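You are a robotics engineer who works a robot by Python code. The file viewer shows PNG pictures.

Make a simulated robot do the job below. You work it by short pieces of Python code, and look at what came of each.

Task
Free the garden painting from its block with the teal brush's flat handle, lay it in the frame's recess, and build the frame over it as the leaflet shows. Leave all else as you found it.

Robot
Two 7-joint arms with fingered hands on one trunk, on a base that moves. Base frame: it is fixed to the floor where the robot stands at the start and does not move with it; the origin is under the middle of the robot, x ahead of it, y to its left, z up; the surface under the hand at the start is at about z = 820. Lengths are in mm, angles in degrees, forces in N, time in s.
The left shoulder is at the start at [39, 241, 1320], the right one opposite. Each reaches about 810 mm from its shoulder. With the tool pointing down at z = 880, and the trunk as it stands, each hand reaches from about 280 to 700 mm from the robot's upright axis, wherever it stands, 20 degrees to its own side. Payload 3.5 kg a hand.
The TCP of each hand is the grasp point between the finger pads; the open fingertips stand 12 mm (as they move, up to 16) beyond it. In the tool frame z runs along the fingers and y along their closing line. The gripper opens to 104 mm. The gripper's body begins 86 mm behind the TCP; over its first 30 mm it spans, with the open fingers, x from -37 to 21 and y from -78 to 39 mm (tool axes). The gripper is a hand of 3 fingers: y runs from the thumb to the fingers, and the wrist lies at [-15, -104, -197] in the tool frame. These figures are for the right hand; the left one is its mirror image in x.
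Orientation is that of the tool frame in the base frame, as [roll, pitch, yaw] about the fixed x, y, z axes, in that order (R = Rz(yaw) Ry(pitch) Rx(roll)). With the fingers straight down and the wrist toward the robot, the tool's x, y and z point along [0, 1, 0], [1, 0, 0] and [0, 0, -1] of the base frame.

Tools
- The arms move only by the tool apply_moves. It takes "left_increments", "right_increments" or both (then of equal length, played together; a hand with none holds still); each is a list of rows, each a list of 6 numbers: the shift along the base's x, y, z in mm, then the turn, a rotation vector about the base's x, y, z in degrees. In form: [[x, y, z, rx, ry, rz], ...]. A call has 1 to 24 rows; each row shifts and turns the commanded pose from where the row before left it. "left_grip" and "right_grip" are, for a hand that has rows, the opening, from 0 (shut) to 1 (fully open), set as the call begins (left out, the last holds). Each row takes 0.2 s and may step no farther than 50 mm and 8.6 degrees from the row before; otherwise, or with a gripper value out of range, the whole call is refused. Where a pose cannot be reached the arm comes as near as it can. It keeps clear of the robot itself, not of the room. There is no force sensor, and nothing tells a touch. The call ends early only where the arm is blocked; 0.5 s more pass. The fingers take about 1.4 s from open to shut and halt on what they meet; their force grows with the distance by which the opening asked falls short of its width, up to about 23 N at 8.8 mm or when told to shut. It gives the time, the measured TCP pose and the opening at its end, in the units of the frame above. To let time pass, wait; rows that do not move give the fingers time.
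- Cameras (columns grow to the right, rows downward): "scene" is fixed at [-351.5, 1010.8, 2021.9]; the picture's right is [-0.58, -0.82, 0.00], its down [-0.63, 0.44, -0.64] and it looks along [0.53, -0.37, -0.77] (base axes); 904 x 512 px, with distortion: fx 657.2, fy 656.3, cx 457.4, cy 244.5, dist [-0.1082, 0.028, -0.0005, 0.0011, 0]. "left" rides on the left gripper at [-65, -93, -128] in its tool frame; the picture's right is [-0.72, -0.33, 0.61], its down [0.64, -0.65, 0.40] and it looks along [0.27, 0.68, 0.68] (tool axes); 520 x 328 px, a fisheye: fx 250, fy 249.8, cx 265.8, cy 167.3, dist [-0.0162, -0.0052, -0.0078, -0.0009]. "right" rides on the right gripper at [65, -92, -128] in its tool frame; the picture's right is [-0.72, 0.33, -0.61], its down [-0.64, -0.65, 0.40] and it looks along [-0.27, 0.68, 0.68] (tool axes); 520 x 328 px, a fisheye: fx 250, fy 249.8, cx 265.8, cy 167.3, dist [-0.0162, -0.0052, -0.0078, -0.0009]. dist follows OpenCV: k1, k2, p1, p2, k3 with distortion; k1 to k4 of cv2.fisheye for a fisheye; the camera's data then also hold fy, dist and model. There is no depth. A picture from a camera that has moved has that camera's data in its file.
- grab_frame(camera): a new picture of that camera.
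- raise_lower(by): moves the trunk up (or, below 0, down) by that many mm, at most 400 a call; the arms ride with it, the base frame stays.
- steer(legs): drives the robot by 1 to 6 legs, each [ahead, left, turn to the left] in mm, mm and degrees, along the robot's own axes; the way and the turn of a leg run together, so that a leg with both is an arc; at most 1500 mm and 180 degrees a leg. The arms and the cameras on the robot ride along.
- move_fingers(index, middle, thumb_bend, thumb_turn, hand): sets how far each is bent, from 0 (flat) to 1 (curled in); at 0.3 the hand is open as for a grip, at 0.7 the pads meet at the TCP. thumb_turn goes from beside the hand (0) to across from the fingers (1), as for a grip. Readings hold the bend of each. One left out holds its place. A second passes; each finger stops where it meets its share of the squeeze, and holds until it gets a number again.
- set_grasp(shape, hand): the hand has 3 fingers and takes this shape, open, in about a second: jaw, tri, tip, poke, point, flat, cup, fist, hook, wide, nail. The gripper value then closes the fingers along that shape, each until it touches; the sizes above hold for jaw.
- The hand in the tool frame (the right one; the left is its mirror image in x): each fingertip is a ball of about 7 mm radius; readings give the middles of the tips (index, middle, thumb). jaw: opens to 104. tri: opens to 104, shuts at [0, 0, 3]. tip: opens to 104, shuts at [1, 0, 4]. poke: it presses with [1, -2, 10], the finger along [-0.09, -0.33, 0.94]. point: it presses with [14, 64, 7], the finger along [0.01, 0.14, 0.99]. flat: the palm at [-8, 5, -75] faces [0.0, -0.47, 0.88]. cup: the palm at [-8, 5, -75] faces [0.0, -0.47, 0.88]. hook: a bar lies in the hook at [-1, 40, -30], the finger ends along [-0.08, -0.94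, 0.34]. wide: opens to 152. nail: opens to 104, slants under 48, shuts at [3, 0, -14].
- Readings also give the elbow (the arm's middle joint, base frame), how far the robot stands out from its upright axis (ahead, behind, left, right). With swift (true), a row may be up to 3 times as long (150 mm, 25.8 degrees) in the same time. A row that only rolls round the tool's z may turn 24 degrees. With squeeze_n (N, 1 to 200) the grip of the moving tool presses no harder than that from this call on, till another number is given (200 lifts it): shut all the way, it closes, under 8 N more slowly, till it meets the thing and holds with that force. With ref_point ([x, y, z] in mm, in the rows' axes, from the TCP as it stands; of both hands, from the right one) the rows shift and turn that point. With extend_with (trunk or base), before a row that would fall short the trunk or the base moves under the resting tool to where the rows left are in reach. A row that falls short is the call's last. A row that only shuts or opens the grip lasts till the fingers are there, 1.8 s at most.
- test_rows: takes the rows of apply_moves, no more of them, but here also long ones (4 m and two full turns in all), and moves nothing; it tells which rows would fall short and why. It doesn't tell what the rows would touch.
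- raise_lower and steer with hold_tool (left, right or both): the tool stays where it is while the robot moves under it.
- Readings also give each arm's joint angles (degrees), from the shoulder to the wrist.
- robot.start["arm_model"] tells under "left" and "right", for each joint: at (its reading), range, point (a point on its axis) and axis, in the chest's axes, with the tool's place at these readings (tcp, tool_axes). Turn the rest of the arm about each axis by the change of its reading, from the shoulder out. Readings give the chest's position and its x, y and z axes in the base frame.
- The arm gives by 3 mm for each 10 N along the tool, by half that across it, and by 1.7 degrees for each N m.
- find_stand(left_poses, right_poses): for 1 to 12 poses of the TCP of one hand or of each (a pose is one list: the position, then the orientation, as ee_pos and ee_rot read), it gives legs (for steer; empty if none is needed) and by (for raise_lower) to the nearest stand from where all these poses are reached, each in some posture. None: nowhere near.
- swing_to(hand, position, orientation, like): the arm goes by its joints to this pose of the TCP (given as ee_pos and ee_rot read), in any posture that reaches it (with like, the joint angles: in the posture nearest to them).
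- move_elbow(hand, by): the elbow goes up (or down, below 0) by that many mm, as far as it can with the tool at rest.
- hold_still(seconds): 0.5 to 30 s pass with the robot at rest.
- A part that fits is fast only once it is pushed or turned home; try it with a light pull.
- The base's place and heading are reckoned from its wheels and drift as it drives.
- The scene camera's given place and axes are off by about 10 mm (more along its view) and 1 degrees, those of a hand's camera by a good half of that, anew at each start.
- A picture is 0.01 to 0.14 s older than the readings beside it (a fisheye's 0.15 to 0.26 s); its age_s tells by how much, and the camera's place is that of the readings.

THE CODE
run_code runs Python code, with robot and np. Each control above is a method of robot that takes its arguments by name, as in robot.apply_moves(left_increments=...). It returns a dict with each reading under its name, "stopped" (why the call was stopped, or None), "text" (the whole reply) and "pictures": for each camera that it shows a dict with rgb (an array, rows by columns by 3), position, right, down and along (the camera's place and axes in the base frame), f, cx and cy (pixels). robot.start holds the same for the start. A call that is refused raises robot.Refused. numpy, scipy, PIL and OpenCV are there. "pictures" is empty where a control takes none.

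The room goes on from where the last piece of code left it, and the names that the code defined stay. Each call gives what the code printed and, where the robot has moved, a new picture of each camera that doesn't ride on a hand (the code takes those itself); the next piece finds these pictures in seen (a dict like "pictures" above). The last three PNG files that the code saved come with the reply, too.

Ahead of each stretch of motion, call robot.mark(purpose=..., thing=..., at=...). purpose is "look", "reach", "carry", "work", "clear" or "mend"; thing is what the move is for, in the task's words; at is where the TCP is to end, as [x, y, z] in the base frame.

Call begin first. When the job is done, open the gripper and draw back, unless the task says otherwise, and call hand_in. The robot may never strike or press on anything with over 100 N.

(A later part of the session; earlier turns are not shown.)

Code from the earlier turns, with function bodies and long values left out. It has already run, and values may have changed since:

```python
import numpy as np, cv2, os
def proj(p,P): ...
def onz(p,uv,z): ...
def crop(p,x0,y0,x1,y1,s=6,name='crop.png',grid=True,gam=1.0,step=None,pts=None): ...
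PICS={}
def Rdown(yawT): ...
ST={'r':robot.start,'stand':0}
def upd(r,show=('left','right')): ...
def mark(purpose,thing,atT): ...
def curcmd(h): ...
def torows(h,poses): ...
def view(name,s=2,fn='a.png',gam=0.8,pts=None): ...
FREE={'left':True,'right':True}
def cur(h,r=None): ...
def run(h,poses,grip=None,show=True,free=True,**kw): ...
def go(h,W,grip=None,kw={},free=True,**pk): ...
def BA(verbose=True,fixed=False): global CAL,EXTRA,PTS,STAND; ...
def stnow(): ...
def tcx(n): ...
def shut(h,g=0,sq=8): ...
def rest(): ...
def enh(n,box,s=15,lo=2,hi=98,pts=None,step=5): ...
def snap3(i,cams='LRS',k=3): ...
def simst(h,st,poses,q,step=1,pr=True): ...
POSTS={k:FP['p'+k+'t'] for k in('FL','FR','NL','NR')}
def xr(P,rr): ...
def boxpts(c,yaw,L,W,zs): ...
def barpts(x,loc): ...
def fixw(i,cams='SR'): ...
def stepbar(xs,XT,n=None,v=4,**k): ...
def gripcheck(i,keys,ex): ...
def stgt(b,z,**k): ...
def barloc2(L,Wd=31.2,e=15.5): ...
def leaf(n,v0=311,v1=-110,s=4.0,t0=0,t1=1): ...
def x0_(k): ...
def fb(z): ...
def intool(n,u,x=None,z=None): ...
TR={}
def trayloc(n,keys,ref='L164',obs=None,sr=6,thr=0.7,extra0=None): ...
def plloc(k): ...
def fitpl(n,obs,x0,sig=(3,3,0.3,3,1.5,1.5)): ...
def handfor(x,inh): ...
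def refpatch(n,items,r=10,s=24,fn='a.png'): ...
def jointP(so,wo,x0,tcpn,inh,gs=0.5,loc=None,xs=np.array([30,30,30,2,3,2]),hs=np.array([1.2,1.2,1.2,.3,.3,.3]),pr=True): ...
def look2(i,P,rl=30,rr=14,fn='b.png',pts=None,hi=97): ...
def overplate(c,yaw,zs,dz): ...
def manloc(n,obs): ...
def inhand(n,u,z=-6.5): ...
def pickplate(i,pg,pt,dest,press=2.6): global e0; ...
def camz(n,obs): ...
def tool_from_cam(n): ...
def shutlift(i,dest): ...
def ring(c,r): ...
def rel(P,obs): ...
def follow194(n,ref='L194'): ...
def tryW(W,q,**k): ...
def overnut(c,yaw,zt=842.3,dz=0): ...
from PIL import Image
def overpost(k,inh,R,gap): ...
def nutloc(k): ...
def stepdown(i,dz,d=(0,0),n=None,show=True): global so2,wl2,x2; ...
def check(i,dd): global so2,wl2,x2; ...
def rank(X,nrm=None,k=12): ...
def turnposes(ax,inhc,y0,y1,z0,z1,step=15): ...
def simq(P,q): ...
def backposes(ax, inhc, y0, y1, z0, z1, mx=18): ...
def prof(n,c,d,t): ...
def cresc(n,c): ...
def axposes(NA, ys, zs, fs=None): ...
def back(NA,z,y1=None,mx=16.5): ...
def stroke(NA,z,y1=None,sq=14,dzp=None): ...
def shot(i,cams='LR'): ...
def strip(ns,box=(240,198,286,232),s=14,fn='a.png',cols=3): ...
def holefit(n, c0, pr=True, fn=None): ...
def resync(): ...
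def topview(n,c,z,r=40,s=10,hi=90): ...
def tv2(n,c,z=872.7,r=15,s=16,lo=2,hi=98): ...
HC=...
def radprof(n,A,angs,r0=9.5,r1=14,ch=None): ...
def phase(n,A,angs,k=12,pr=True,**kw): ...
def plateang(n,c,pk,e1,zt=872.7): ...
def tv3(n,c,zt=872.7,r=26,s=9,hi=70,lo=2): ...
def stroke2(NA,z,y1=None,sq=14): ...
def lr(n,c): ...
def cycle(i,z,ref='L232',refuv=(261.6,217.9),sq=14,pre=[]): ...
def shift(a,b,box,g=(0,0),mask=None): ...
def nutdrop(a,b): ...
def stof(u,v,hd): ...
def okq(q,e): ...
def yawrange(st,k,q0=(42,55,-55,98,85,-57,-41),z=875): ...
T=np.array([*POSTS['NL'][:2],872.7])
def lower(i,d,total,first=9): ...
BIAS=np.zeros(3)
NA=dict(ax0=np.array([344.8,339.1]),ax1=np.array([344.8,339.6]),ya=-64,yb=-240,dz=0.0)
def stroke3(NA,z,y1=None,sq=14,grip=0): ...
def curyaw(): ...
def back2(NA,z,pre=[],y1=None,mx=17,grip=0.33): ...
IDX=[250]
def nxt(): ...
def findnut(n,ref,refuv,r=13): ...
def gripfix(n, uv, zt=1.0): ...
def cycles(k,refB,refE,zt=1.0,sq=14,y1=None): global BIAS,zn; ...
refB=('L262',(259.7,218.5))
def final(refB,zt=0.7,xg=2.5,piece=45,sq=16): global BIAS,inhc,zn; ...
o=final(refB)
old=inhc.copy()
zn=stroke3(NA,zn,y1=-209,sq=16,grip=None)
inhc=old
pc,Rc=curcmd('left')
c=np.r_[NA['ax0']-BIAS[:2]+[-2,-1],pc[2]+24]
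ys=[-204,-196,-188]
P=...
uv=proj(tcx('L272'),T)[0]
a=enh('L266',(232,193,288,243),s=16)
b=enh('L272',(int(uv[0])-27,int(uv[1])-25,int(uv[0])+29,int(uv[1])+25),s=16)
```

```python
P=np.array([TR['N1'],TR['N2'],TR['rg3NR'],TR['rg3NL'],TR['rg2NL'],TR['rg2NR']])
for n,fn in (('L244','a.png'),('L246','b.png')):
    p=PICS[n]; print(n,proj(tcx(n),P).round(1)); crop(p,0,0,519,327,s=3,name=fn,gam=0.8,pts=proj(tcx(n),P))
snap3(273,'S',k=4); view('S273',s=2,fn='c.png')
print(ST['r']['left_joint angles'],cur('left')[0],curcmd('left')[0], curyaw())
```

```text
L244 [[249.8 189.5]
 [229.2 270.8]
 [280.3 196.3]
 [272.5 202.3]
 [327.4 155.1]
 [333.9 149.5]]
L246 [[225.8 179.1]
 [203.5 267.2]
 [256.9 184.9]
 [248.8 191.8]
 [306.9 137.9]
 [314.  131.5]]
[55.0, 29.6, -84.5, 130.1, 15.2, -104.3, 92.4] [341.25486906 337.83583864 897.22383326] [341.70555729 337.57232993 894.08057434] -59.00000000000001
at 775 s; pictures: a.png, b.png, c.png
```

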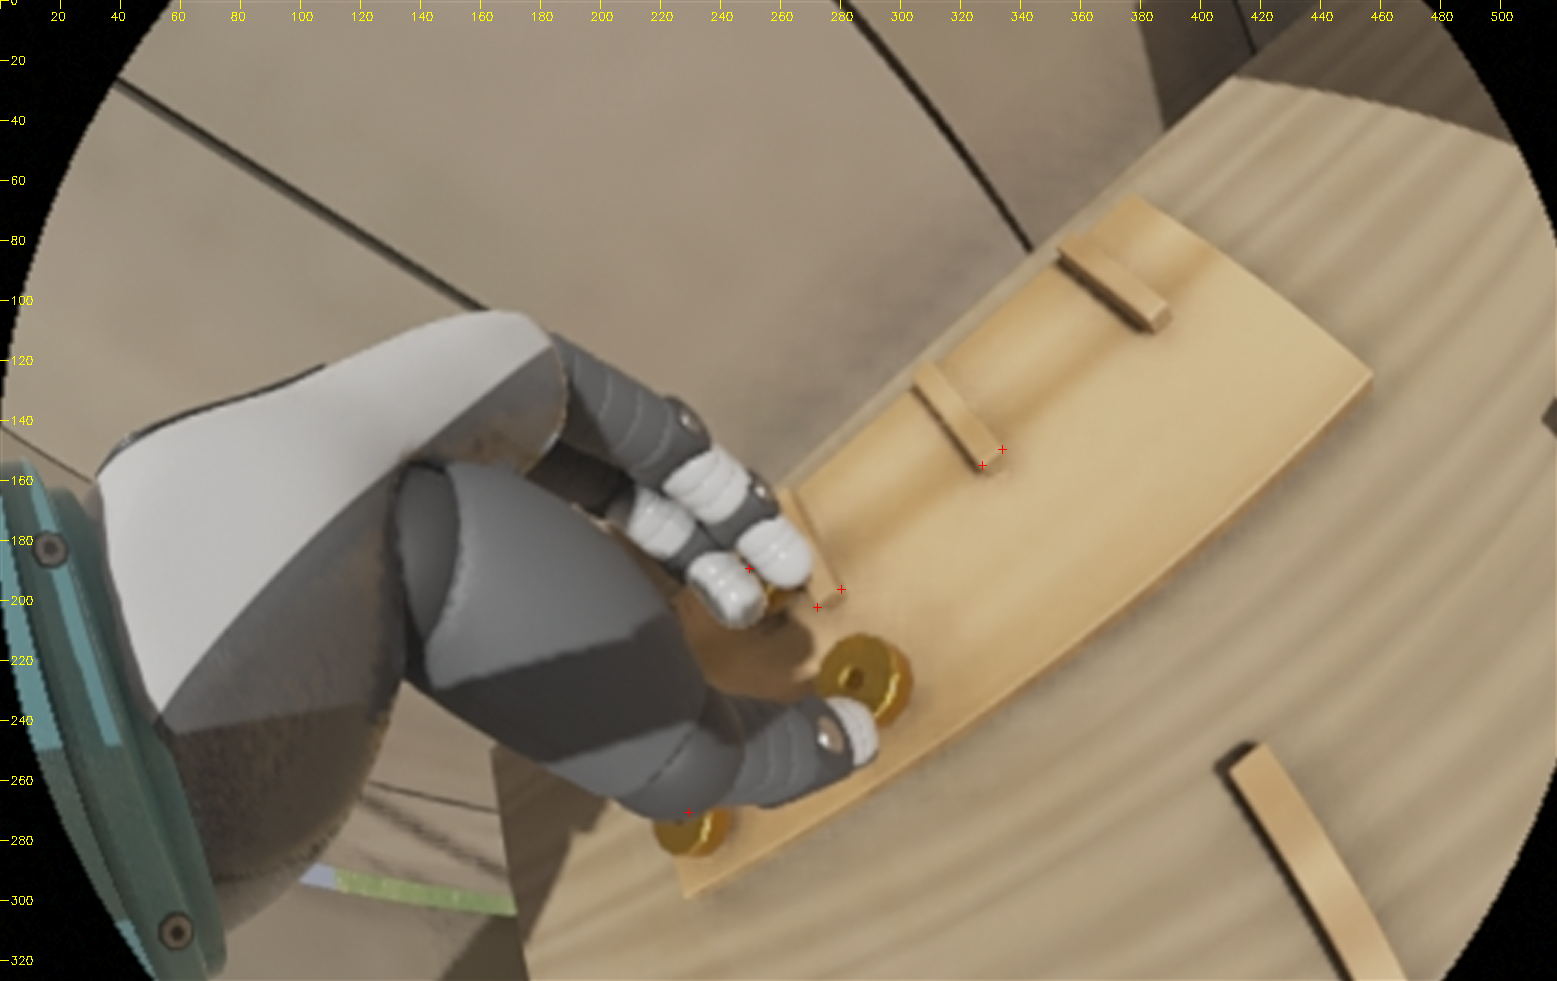

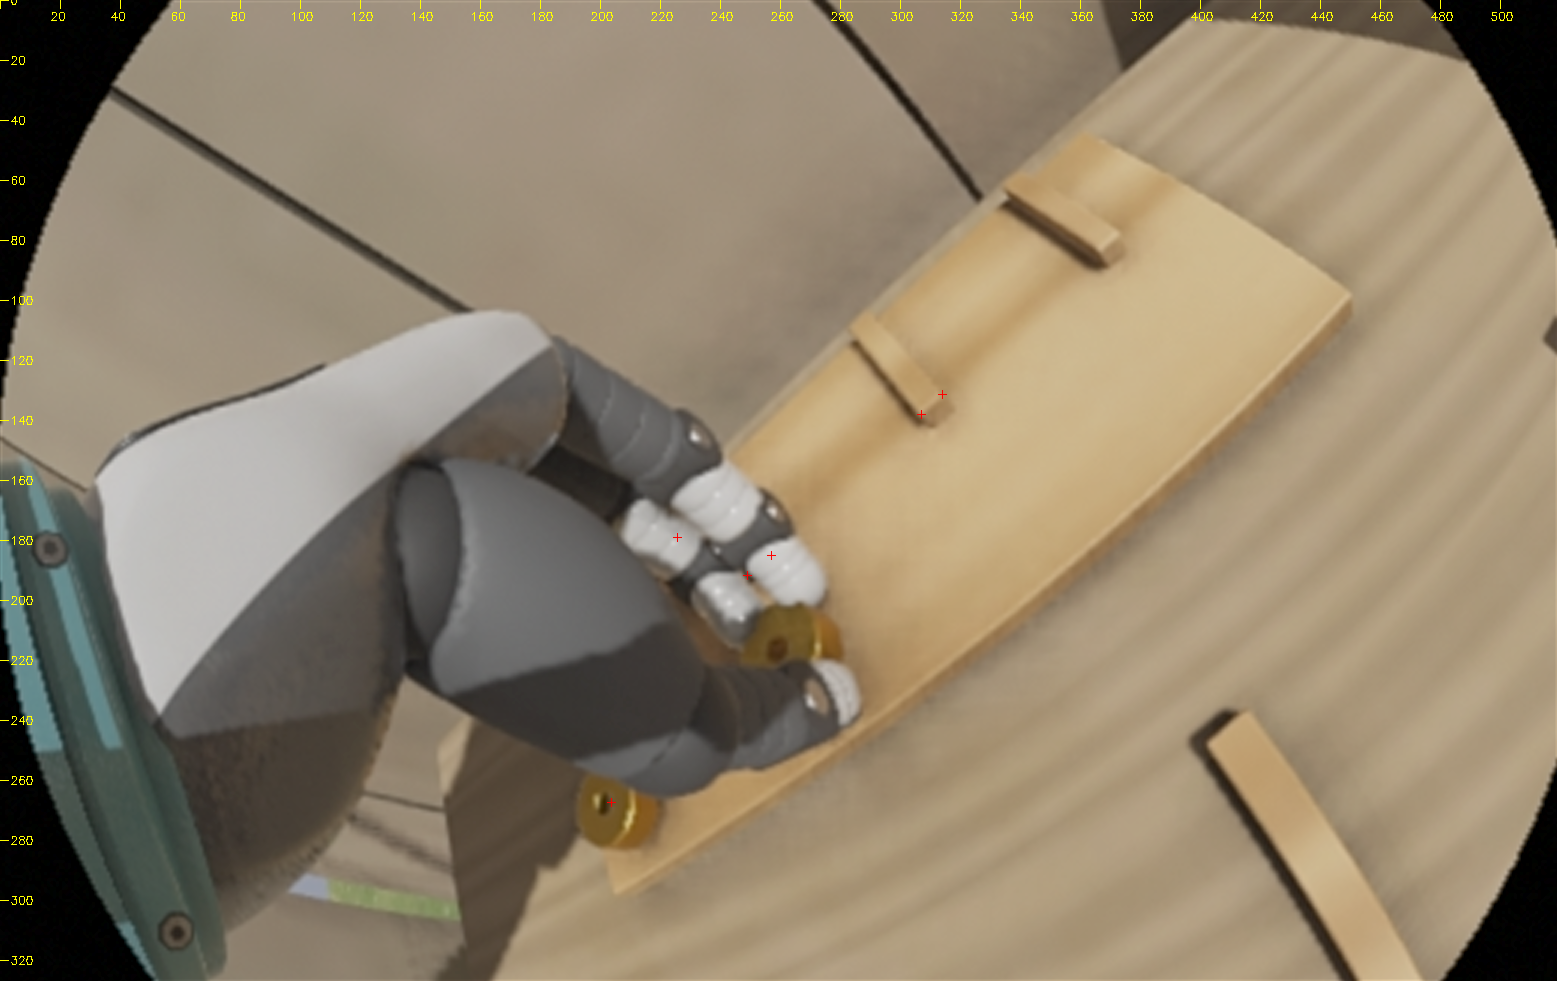

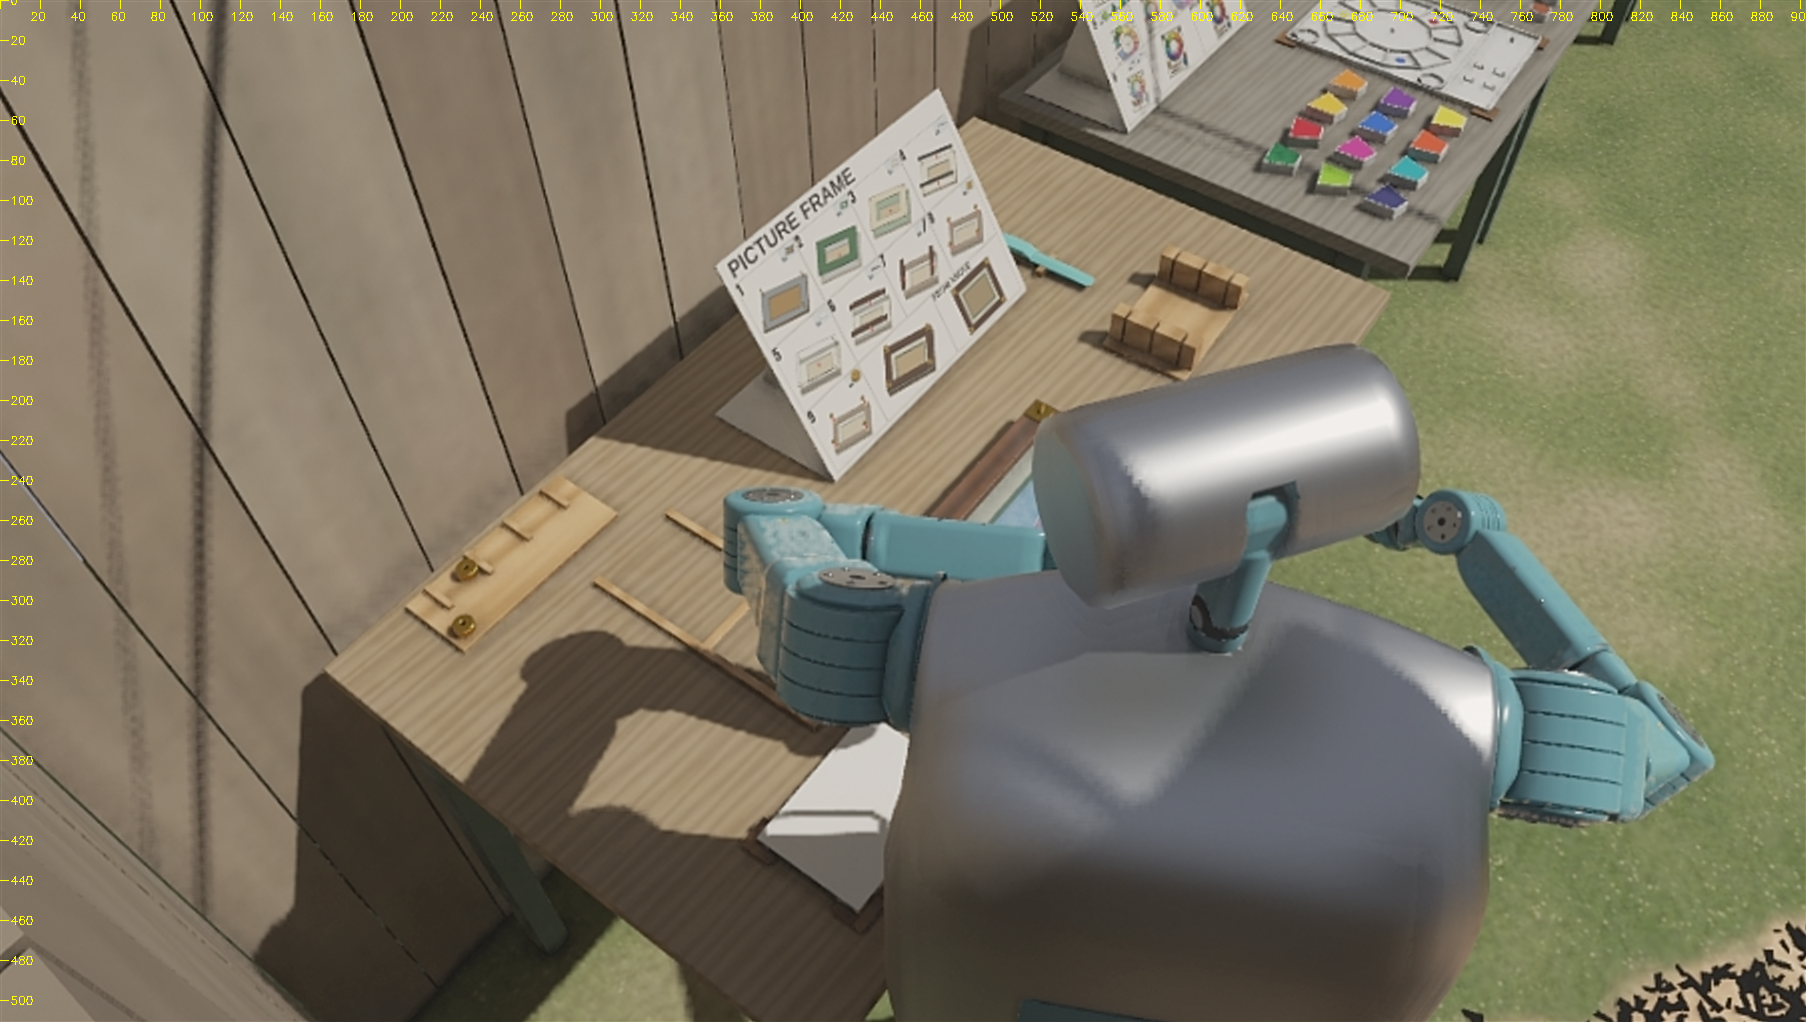

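```python
IDX[0]=273
print(onz(tcx('L246'),(201,267.6),842.3).round(1), EXTRA.get('L246'),EXTRA.get('L244'))
resync(); pc,Rc=curcmd('left'); print(pc)
def tgt(c,yaw,dz=0,inh=(3.5,0.7,0.6)):
    R=Rdown(yaw); return np.array([c[0],c[1],842.3+dz])-R@np.array(inh),R
ph,Rh=tgt(TR['N2'],0,28); ph=ph+[1.8,1.4,-0.5]
W=[((420,350,905),Rdown(-55)),((630,390,900),Rdown(-42)),((765,500,888),Rdown(0)),(ph,Rh)]
P,m,Q=tryW(W,ST['r']['left_joint angles']); print(len(P),m); print(Q.round(0).astype(int))
rows,_=torows('left',P); 
print(robot.test_rows(left_increments=rows[:24])['text'][:600])
```

```text
[[879.1 717.4 842.3]] [ 0.60827064 -1.569866   -1.05099286  0.39173603 -0.35241227 -0.07808296] [ 0.60827064 -1.569866   -1.05099286  0.39173603 -0.35241227 -0.07808296]
[341.25486906 337.83583864 897.22383326]
20 [ 11.  27.  87. 113.  -8.  -0.]
[[  55   33  -83  131   16 -103   92]
 [  56   41  -81  133   18  -99   91]
 [  56   48  -79  133   20  -94   90]
 [  55   55  -78  132   22  -89   89]
 [  55   61  -76  131   24  -83   88]
 [  55   66  -75  128   26  -77   86]
 [  55   70  -74  124   28  -72   85]
 [  54   74  -74  121   30  -68   85]
 [  54   76  -73  119   31  -69   89]
 [  53   78  -73  118   31  -70   93]
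 [  52   80  -73  116   32  -71   97]
 [  52   81  -72  113   34  -72  101]
 [  51   82  -72  110   36  -72  104]
 [  50   85  -73  108   37  -69  105]
 [  48   90  -74  106   38  -62  104]
 [  46   94  -76  103   38  -54  103]
 [  44   98  -79  100   39  -46  102]
 [  43  100  -81   96   40  -39  101]
 [  41  101  -84   90   43  -31   98]
 [  40  101  -85   87   45  -27   96]]
every row is in reach
left fingertips at the last pose, as now bent (base frame): [[603.0, 940.0, 867.0], [597.0, 956.0, 867.0], [553.0, 930.0, 868.0]]
at 775 s; pictures: scene
```

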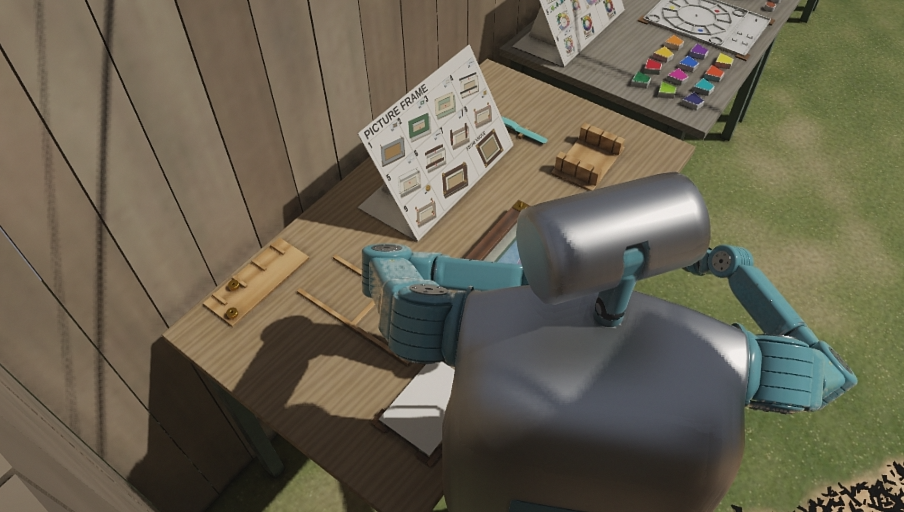

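```python
mark('reach','nut',ph)
r=robot.move_elbow(hand='left',by=-85); upd(r,('left',)); print(r['text'][:200])
resync(); FREE['left']=True
P,m,Q=tryW(W,ST['r']['left_joint angles']); print(len(P),m); print(Q.round(0).astype(int))
```

```text
left t 775.9 [341.2 338.4 897.3] z [-0.002  0.001 -1.   ] y [ 0.516 -0.857 -0.002] w 35.9 elb [481. 615. 981.] q [29, 22, -59, 130, -2, -107, 65]
time: 775.9
left_ee_pos: [183.8, 414.1, 896.8]
left_ee_rot: [-179.9, 0.1, 49.3]
left_grip_width: 35.9
left_shape: jaw
left_bend: [0.57, 0.57, 0.55, 1.0]
left_fingertips: [[-5.5, 24.0, 4.0], [11.9, 23.
20 [  9.  49.  86. 109. -18.  -0.]
[[  28   25  -56  131   -1 -106   65]
 [  27   30  -51  133    4 -104   64]
 [  26   36  -46  133    8 -100   64]
 [  24   42  -41  132   12  -96   64]
 [  22   47  -36  131   16  -91   64]
 [  20   52  -32  128   19  -87   64]
 [  18   57  -28  124   23  -82   64]
 [  15   60  -24  121   25  -78   65]
 [  13   62  -22  119   25  -79   70]
 [  11   64  -19  118   25  -80   74]
 [   8   65  -17  115   26  -81   79]
 [   6   66  -14  113   26  -82   83]
 [   3   67  -11  110   27  -82   87]
 [  -3   71   -6  107   30  -79   90]
 [ -22   78    6  106   34  -69   92]
 [ -39   75   23  103   34  -64   88]
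 [ -43   70   31  100   35  -61   79]
 [ -46   66   36   95   37  -56   71]
 [ -49   64   40   90   40  -51   64]
 [ -50   64   41   86   43  -49   60]]
at 776 s; pictures: scene
```

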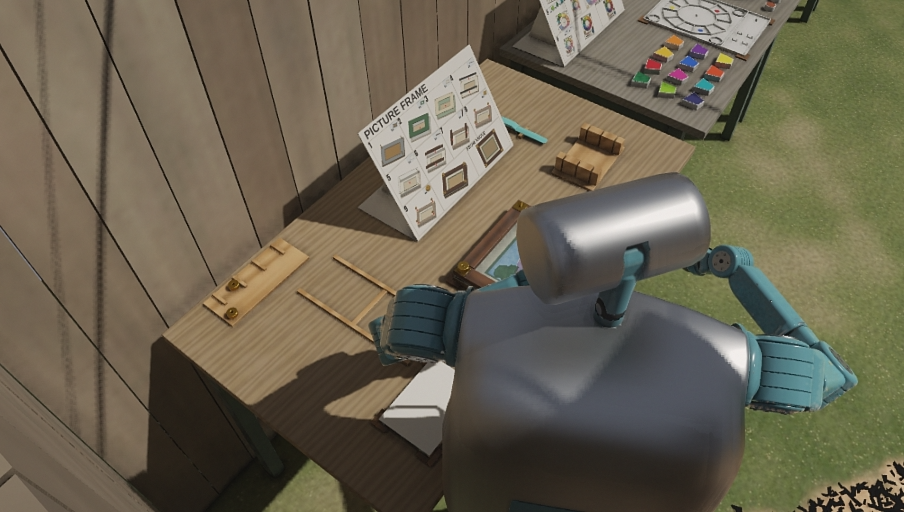

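```python
for W_ in ([((420,350,905),Rdown(-55)),((630,390,900),Rdown(-42)),((765,490,888),Rdown(0)),(ph,Rh)],
           [((420,360,905),Rdown(-50)),((620,430,900),Rdown(-25)),((770,530,888),Rdown(0)),(ph,Rh)],
           [((420,370,905),Rdown(-48)),((600,460,900),Rdown(-15)),((770,570,888),Rdown(8)),(ph,Rh)],
           [((420,350,905),Rdown(-55)),((630,390,900),Rdown(-42)),((800,490,888),Rdown(0)),((860,600,880),Rdown(0)),(ph,Rh)]):
    P,m,Q=tryW(W_,ST['r']['left_joint angles']); print(len(P),m,Q[:,1].max().round(),Q[-1].round())
```

```text
20 [  9.  49.  86. 109. -19.  -0.] 76.0 [-49.  64.  41.  86.  43. -49.  59.]
18 [  8.  51.  86. 106. -12.  -0.] 72.0 [-46.  62.  41.  86.  42. -51.  57.]
18 [  6.  52.  86. 105.  -9.  -0.] 66.0 [-44.  61.  41.  86.  41. -52.  56.]
20 [  9.  49.  86. 109. -18.  -0.] 78.0 [-49.  63.  41.  86.  43. -49.  59.]
at 776 s; pictures: none, as the robot has not moved
```

```python
W=[((420,360,905),Rdown(-50)),((620,430,900),Rdown(-25)),((770,530,888),Rdown(0)),(ph,Rh)]
mark('reach','nut',ph)
go('left',W,grip=0.31)
i=nxt(); rest(); snap3(i,'L',k=6); n='L%d'%i; EXTRA[n]=EXTRA['L244']
P=np.array([TR[k] for k in ('N1','N2','rg3NR','rg3NL','rg2NL','rg2NR','rg1NR','rg1NL','tNR','tFR')])
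crop(PICS[n],0,0,519,327,s=3,name='a.png',gam=0.8,pts=proj(tcx(n),P)); print(n,proj(tcx(n),P).round(1))
```

```text
left t 779.9 [878.4 712.1 871.4] z [ 0.004 -0.001 -1.   ] y [1.    0.002 0.004] w 33.1 elb [ 548.  887. 1130.] q [-41, 59, 41, 87, 40, -54, 54]
   err [-0.8 -0.3  1.2] [-0.09 -0.31  0.18]
L274 [[300.8 139.4]
 [282.2 226.3]
 [336.1 142.8]
 [327.7 149.7]
 [381.3 101.1]
 [387.1  95.9]
 [431.4  55.1]
 [426.6  60. ]
 [491.5  75.3]
 [412.7  28.9]]
at 780 s; pictures: scene, a.png
```

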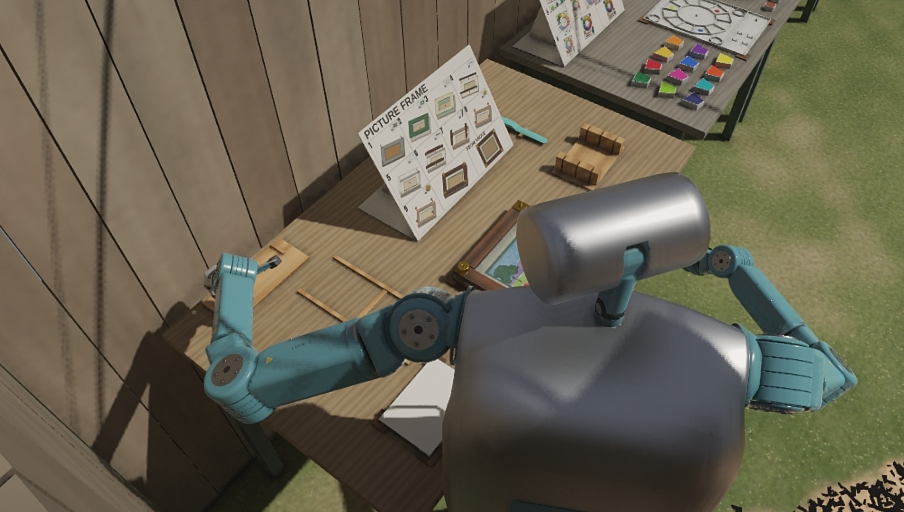

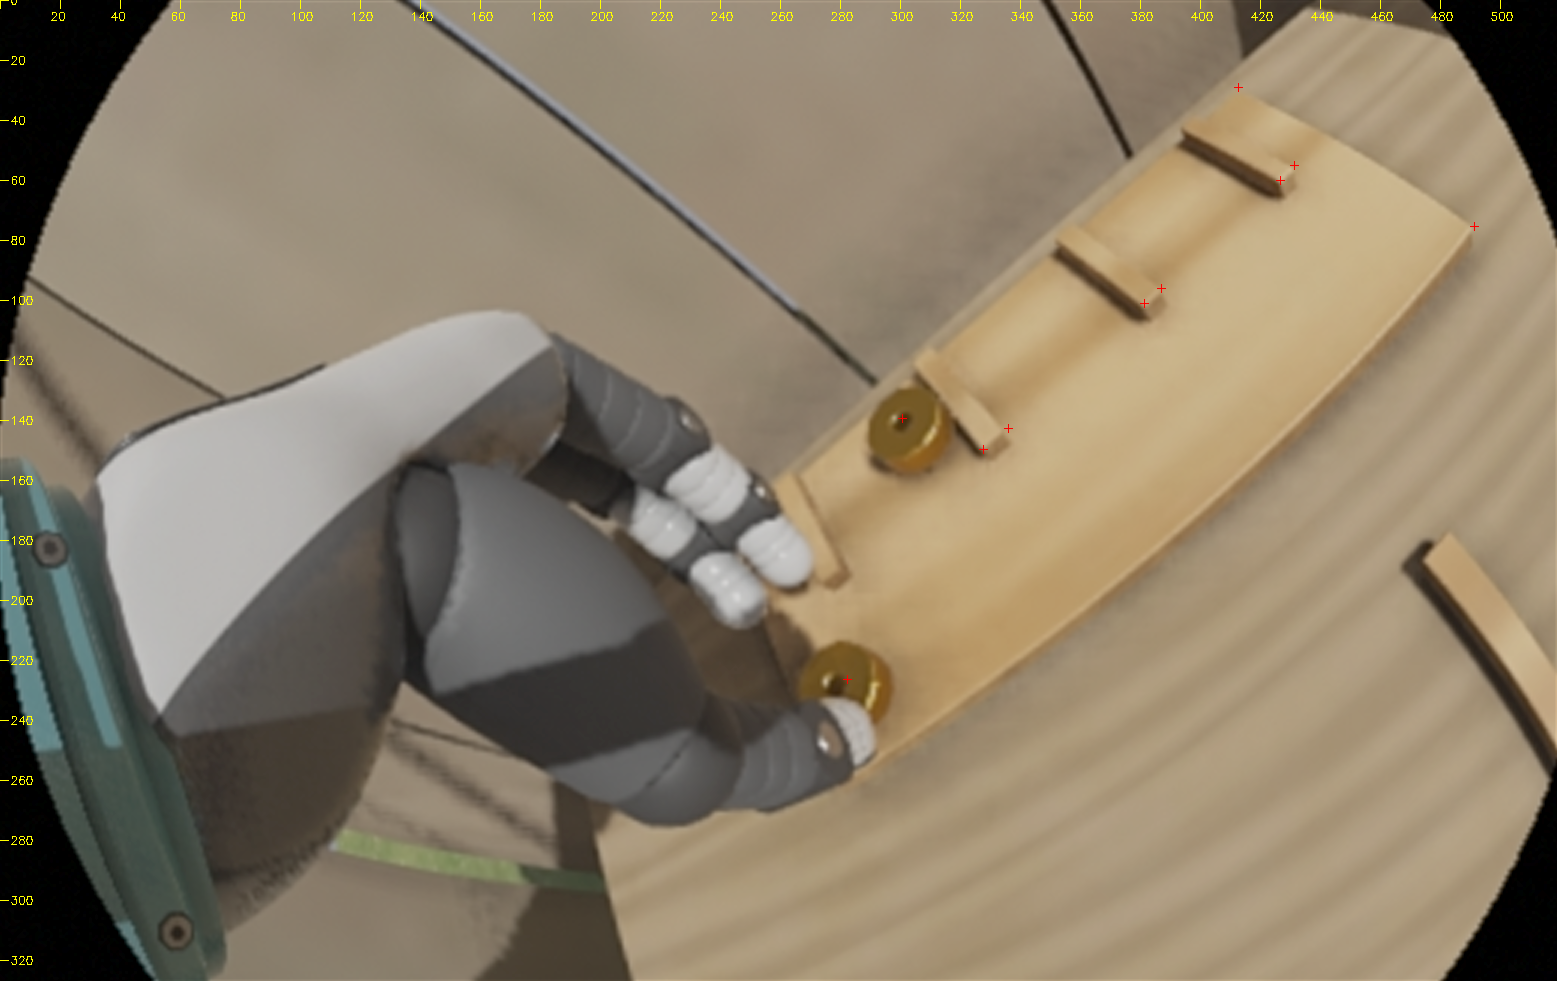

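```python
refpatch(n,[tuple(TR[k]) for k in ('N2','N1','rg3NR','rg3NL','rg2NL','rg2NR','rg1NL','tNR','tFR')]+[(911,711,836.4),(911,703,836.4)],r=10,s=24)
```

```text
(np.float64(877.8732077414207), np.float64(714.3898654224796), np.float64(842.3)) [282.2 226.3] (np.float64(933.2), np.float64(664.4), np.float64(842.3)) [300.8 139.4] (np.float64(910.2361349878676), np.float64(643.6352488748128), np.float64(836.4)) [336.1 142.8] (np.float64(910.5922592449288), np.float64(652.3656171418282), np.float64(836.4)) [327.7 149.7] (np.float64(911.1777797449441), np.float64(592.3711630803946), np.float64(836.4)) [381.3 101.1] (np.float64(911.113543299948), np.float64(585.5213915258681), np.float64(836.4)) [387.1  95.9] (np.float64(910.2563706208398), np.float64(533.2185824688747), np.float64(836.4)) [426.6  60. ] (np.float64(857.8919440155455), np.float64(499.9634299445355), np.float64(828.7)) [491.5  75.3] (np.float64(957.1051085684712), np.float64(498.93409055258894), np.float64(828.7)) [412.7  28.9] (911, 711, 836.4) [274.4 194.6] (911, 703, 836.4) [281.3 188.8]
at 780 s; pictures: a.png
```

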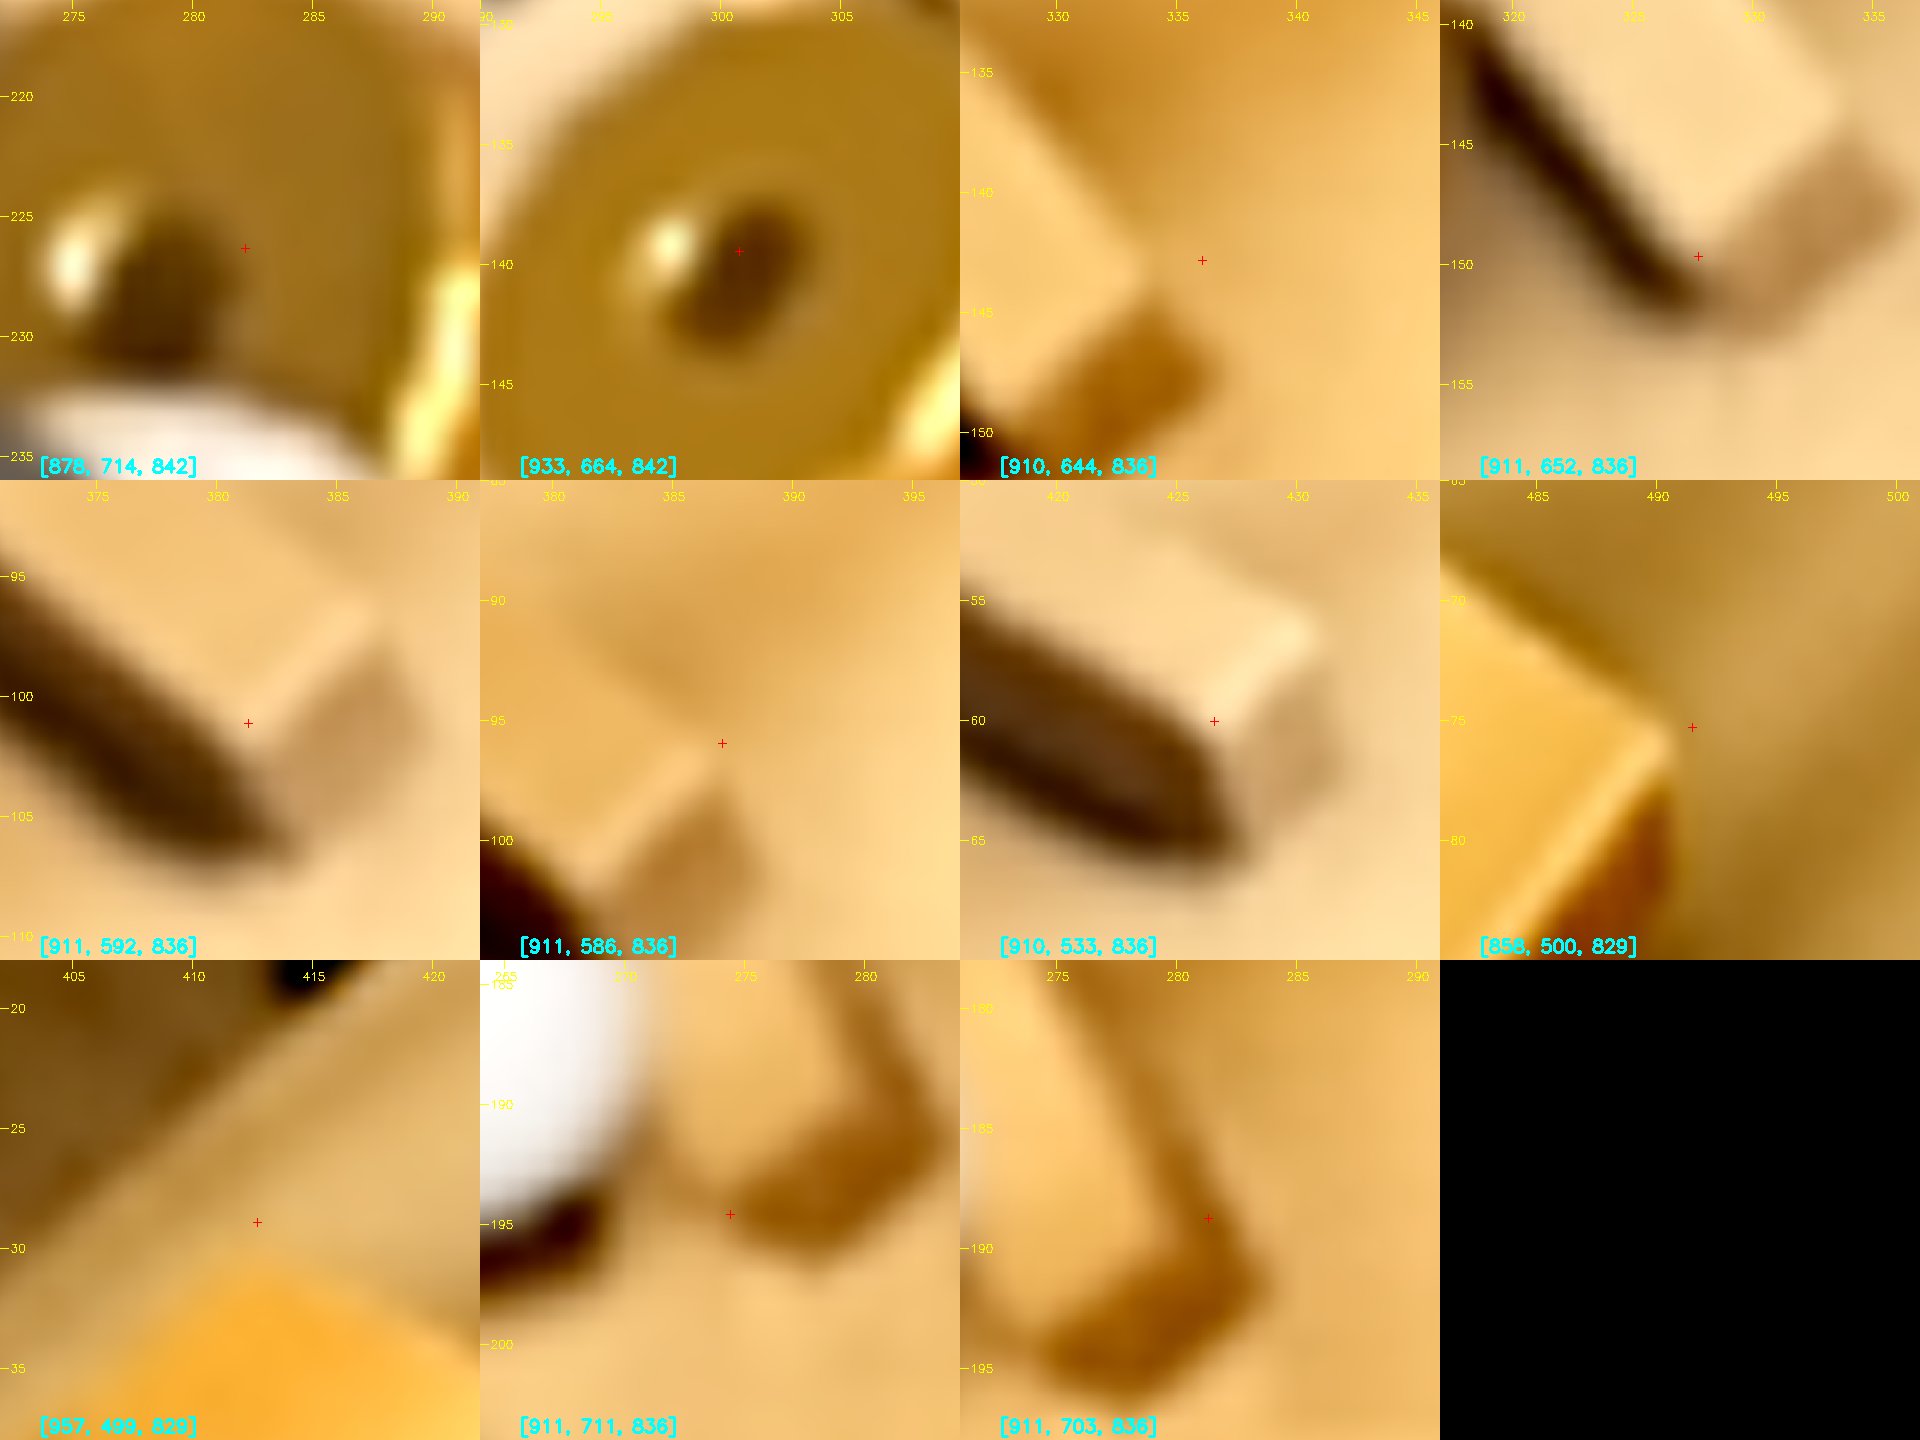

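```python
p,R=manloc(n,{'N1':(300.0,140.3),'rg3NR':(334.2,143.6),'rg3NL':(327.7,150.0),'rg2NL':(381.3,102.4),'rg2NR':(387.0,96.6),'rg1NL':(426.8,60.9),'tNR':(490.8,76.0),'tFR':(412.6,30.3)})
c=onz(tcx(n),(277.9,227.9),842.3)[0]; print('N2',c.round(1)); TR['N2']=c
r4=onz(tcx(n),[(273.5,194.4),(279.5,189.8)],836.4); print(r4.round(1)); TR['rg4NL'],TR['rg4NR']=r4
print('N1',onz(tcx(n),(300.0,140.3),842.3).round(1))
off=p-curcmd('left')[0]; pt,Rt=tgt(c,0); print(pt.round(1),[ (pt+Rt@np.array(t)).round(1) for t in ST['r']['left_fingertips']])
```

```text
L274 extra [ 0.84 -0.07 -0.56 -0.16 -0.43  0.2 ] res 1.52
true [877.4 709.7 870.5] cmd [878.6 712.2 871. ] off [-1.2 -2.4 -0.5] rot [-0.43  0.01 -0.01]
N2 [879.1 717.3 842.3]
[[911.9 710.8 836.4]
 [911.6 704.1 836.4]]
N1 [[933.4 664.7 842.3]]
[878.4 713.8 842.9] [array([901.2, 707.6, 838.8]), array([901.2, 723.9, 838.9]), array([853.8, 713.3, 840.2])]
at 780 s; pictures: none, as the robot has not moved
```

```python
pg=pt-off+[0,0,-0.2]; mark('reach','nut',pg)
pc,Rc=curcmd('left')
run('left',[(np.r_[pc[:2]*0.3+pg[:2]*0.7,pc[2]-5],Rt),(np.r_[pg[:2],pc[2]-14],Rt),(pg+[0,0,6],Rt),(pg+[0,0,1.5],Rt),(pg,Rt)],free=False)
i=nxt(); rest(); snap3(i,'L',k=6); n='L%d'%i; EXTRA[n]=EXTRA['L274']
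strip(['L245',n],box=(230,185,300,250),s=14,cols=2); print(cur('left')[0]-curcmd('left')[0],ST['r']['left_fingertips'])
```

```text
left t 781.7 [879.2 716.3 844.1] z [ 0.001  0.008 -1.   ] y [1.    0.005 0.002] w 33.1 elb [ 555.  881. 1123.] q [-38, 59, 35, 83, 38, -49, 56]
   err [-0.4  0.   0.8] [ 0.44 -0.09  0.3 ]
[-0.52788191  0.06871173  0.87383032] [[-6.2, 22.8, 4.1], [10.1, 22.8, 4.0], [-0.5, -24.6, 2.7]]
at 782 s; pictures: scene, a.png
```

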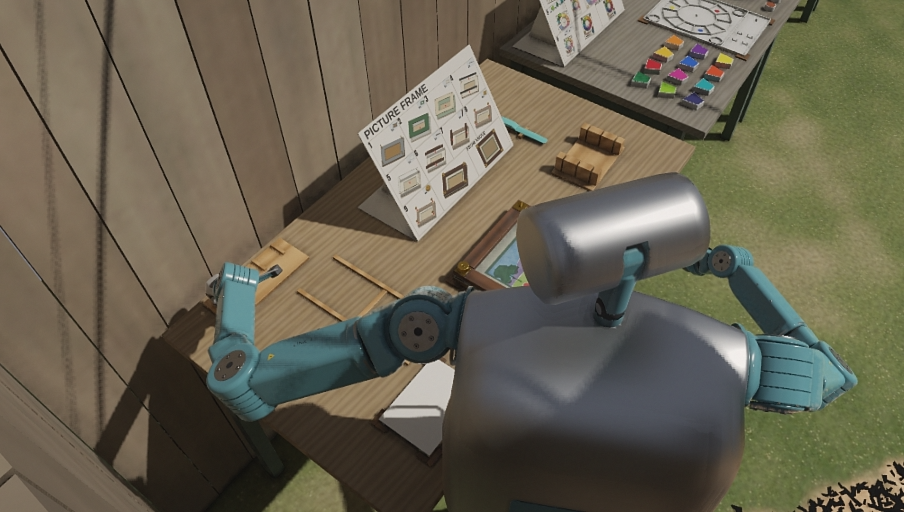

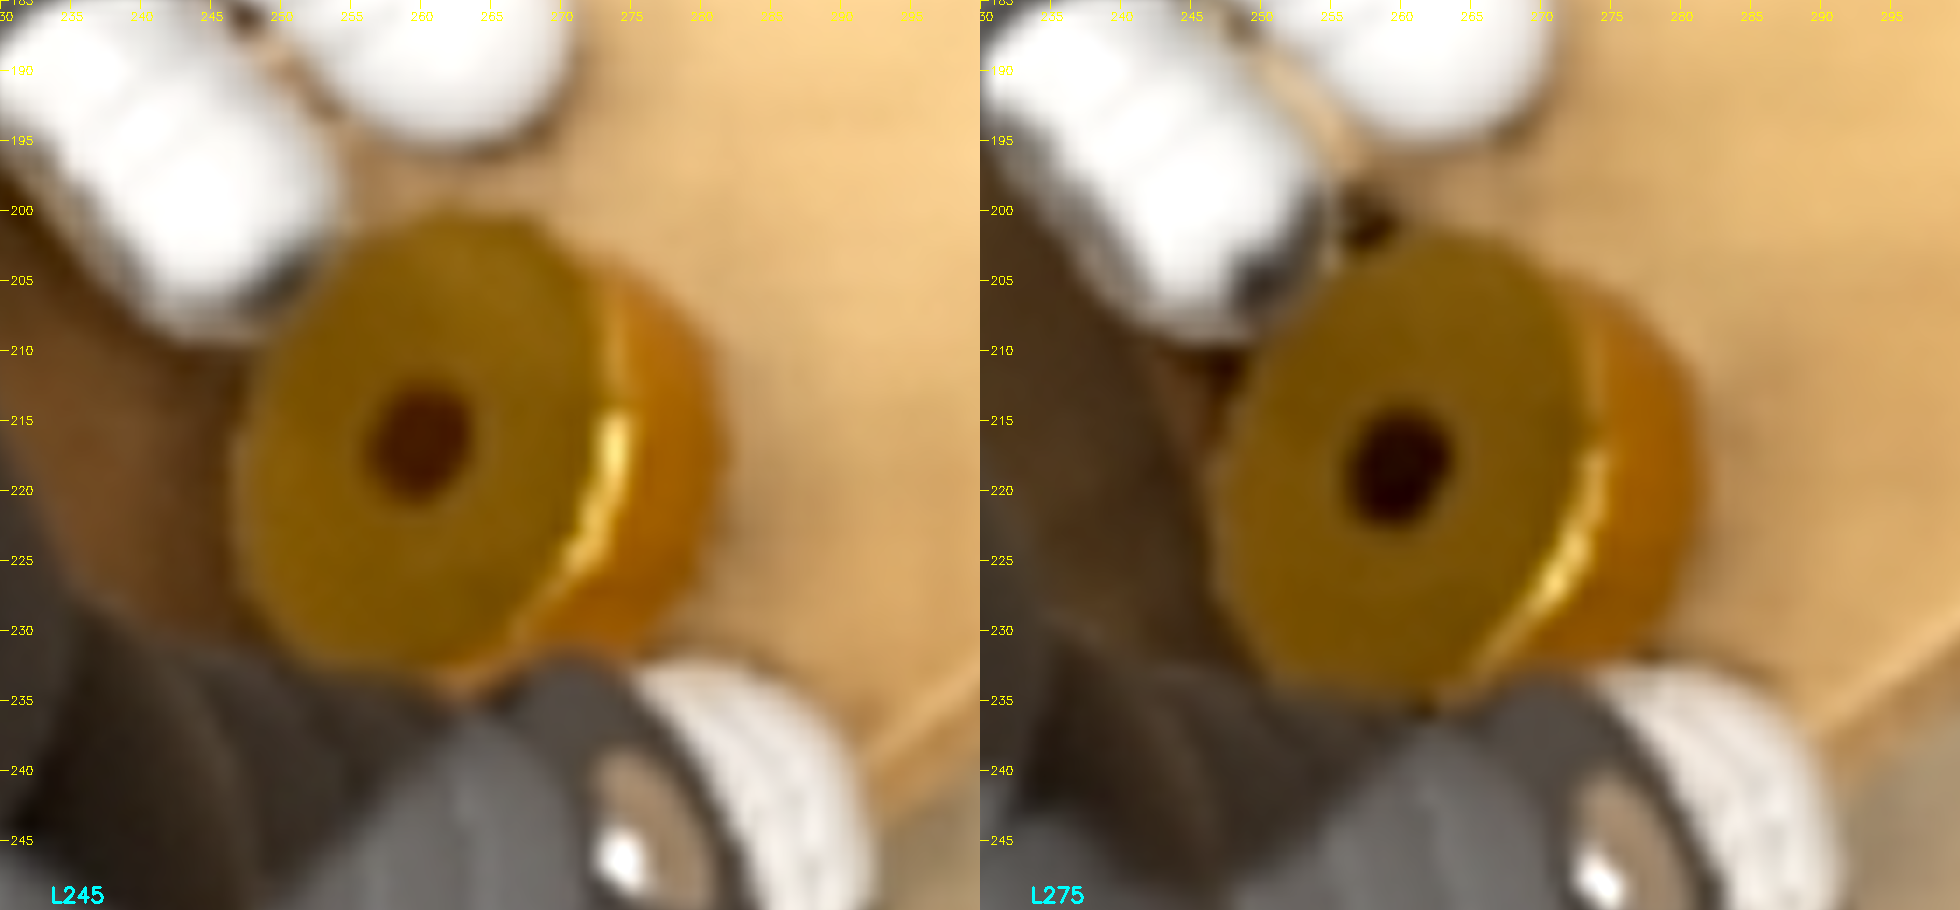

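```python
shut('left',0,14)
i=nxt(); snap3(i,'L',k=6); n='L%d'%i; EXTRA[n]=EXTRA['L274']
strip(['L246',n],box=(230,185,300,250),s=14,cols=2)
T=POSTS['FR'].copy(); BIAS=np.zeros(3)
pc,Rc=curcmd('left')
for y in (-35,-40,-45):
    ph=overpost('FR',np.array([4.4,0.3,0.4]),Rdown(y),5)-[-1,-1,0.5]
    W=[(pc+[0,0,22],Rc),((780,560,888),Rdown(0)),((620,420,902),Rdown(-22)),((545,230,902),Rdown(y)),(ph+[0,0,8],Rdown(y)),(ph,Rdown(y))]
    P,m,Q=tryW(W,ST['r']['left_joint angles']); print(y,len(P),m,Q[:,1].max().round(),Q[-1].round())
    qe,m2=simst('left',stnow(),turnposes(T,inhc,y,-115,877,877,8),Q[-1],step=2)
    print(m2)
```

```text
left t 783.5 [879.1 716.7 844.3] z [ 0.002  0.008 -1.   ] y [1.    0.005 0.002] w 15.6 elb [ 555.  881. 1123.] q [-39, 59, 35, 83, 38, -49, 56]
  tips [[-5.7, 11.4, 3.0], [11.7, 14.5, 3.8], [-0.8, -18.1, 2.9]]
-35 20 [ 17.  52.  48. 200. -16.  -0.] 70.0 [ 63.   3. -47.  48.   7. -75.  63.]
   [528.  97. 877.] [61, 5, -48, 50, 10, -70, 57] sw 44 td 203 e 0.0 elb [ 466.  459. 1086.] wr [ 462.  180. 1074.]
   [528.  98. 877.] [60, 10, -47, 55, 19, -63, 40] sw 45 td 214 e 0.0 elb [ 487.  475. 1080.] wr [ 487.  195. 1074.]
   [527.  99. 877.] [60, 13, -47, 55, 32, -57, 20] sw 47 td 223 e 0.0 elb [ 502.  484. 1083.] wr [ 515.  204. 1074.]
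   [527. 100. 877.] [62, 14, -47, 50, 48, -54, -5] sw 48 td 230 e 0.1 elb [ 509.  482. 1092.] wr [ 544.  205. 1074.]
   [527. 102. 877.] [66, 12, -45, 38, 63, -55, -34] sw 46 td 229 e 0.2 elb [ 503.  466. 1110.] wr [ 572.  197. 1074.]
   [528. 102. 877.] [70, 8, -43, 26, 70, -57, -51] sw 44 td 225 e 0.1 elb [ 491.  448. 1129.] wr [ 585.  191. 1074.]
[ 24.  54.  26. 203. -17.  -0.]
-40 20 [ 18.  52.  51. 204. -15.  -0.] 70.0 [ 62.   5. -47.  51.   9. -74.  59.]
   [528.  97. 877.] [61, 7, -48, 52, 12, -68, 52] sw 44 td 206 e 0.0 elb [ 473.  464. 1083.] wr [ 469.  185. 1074.]
   [527.  98. 877.] [60, 11, -48, 55, 22, -62, 36] sw 46 td 216 e 0.0 elb [ 491.  478. 1080.] wr [ 492.  198. 1074.]
   [527.  99. 877.] [60, 13, -47, 55, 34, -56, 16] sw 47 td 225 e 0.0 elb [ 504.  484. 1084.] wr [ 519.  205. 1074.]
   [527. 101. 877.] [62, 14, -47, 49, 49, -54, -8] sw 48 td 230 e 0.1 elb [ 509.  481. 1093.] wr [ 547.  204. 1074.]
   [527. 102. 877.] [66, 12, -45, 37, 63, -55, -35] sw 46 td 229 e 0.1 elb [ 502.  465. 1110.] wr [ 573.  197. 1074.]
   [528. 102. 877.] [70, 8, -43, 26, 70, -57, -51] sw 44 td 225 e 0.1 elb [ 491.  448. 1129.] wr [ 585.  191. 1074.]
[ 24.  54.  26. 206. -16.  -0.]
-45 20 [ 19.  52.  54. 208. -15.  -0.] 70.0 [ 61.   7. -47.  54.  11. -72.  54.]
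   [528.  98. 877.] [60, 8, -48, 54, 15, -66, 47] sw 45 td 210 e 0.0 elb [ 480.  470. 1081.] wr [ 477.  190. 1074.]
   [527.  99. 877.] [60, 12, -48, 56, 26, -60, 29] sw 46 td 220 e 0.0 elb [ 497.  481. 1081.] wr [ 503.  201. 1074.]
   [527. 100. 877.] [61, 14, -47, 53, 40, -55, 7] sw 48 td 228 e 0.1 elb [ 507.  484. 1087.] wr [ 531.  205. 1074.]
   [527. 101. 877.] [64, 13, -46, 45, 56, -54, -20] sw 47 td 230 e 0.1 elb [ 508.  476. 1100.] wr [ 559.  202. 1074.]
   [528. 102. 877.] [70, 8, -43, 26, 70, -57, -51] sw 44 td 225 e 0.1 elb [ 491.  448. 1129.] wr [ 585.  191. 1074.]
[ 24.  54.  26. 210. -17.  -0.]
at 784 s; pictures: scene, a.png
```

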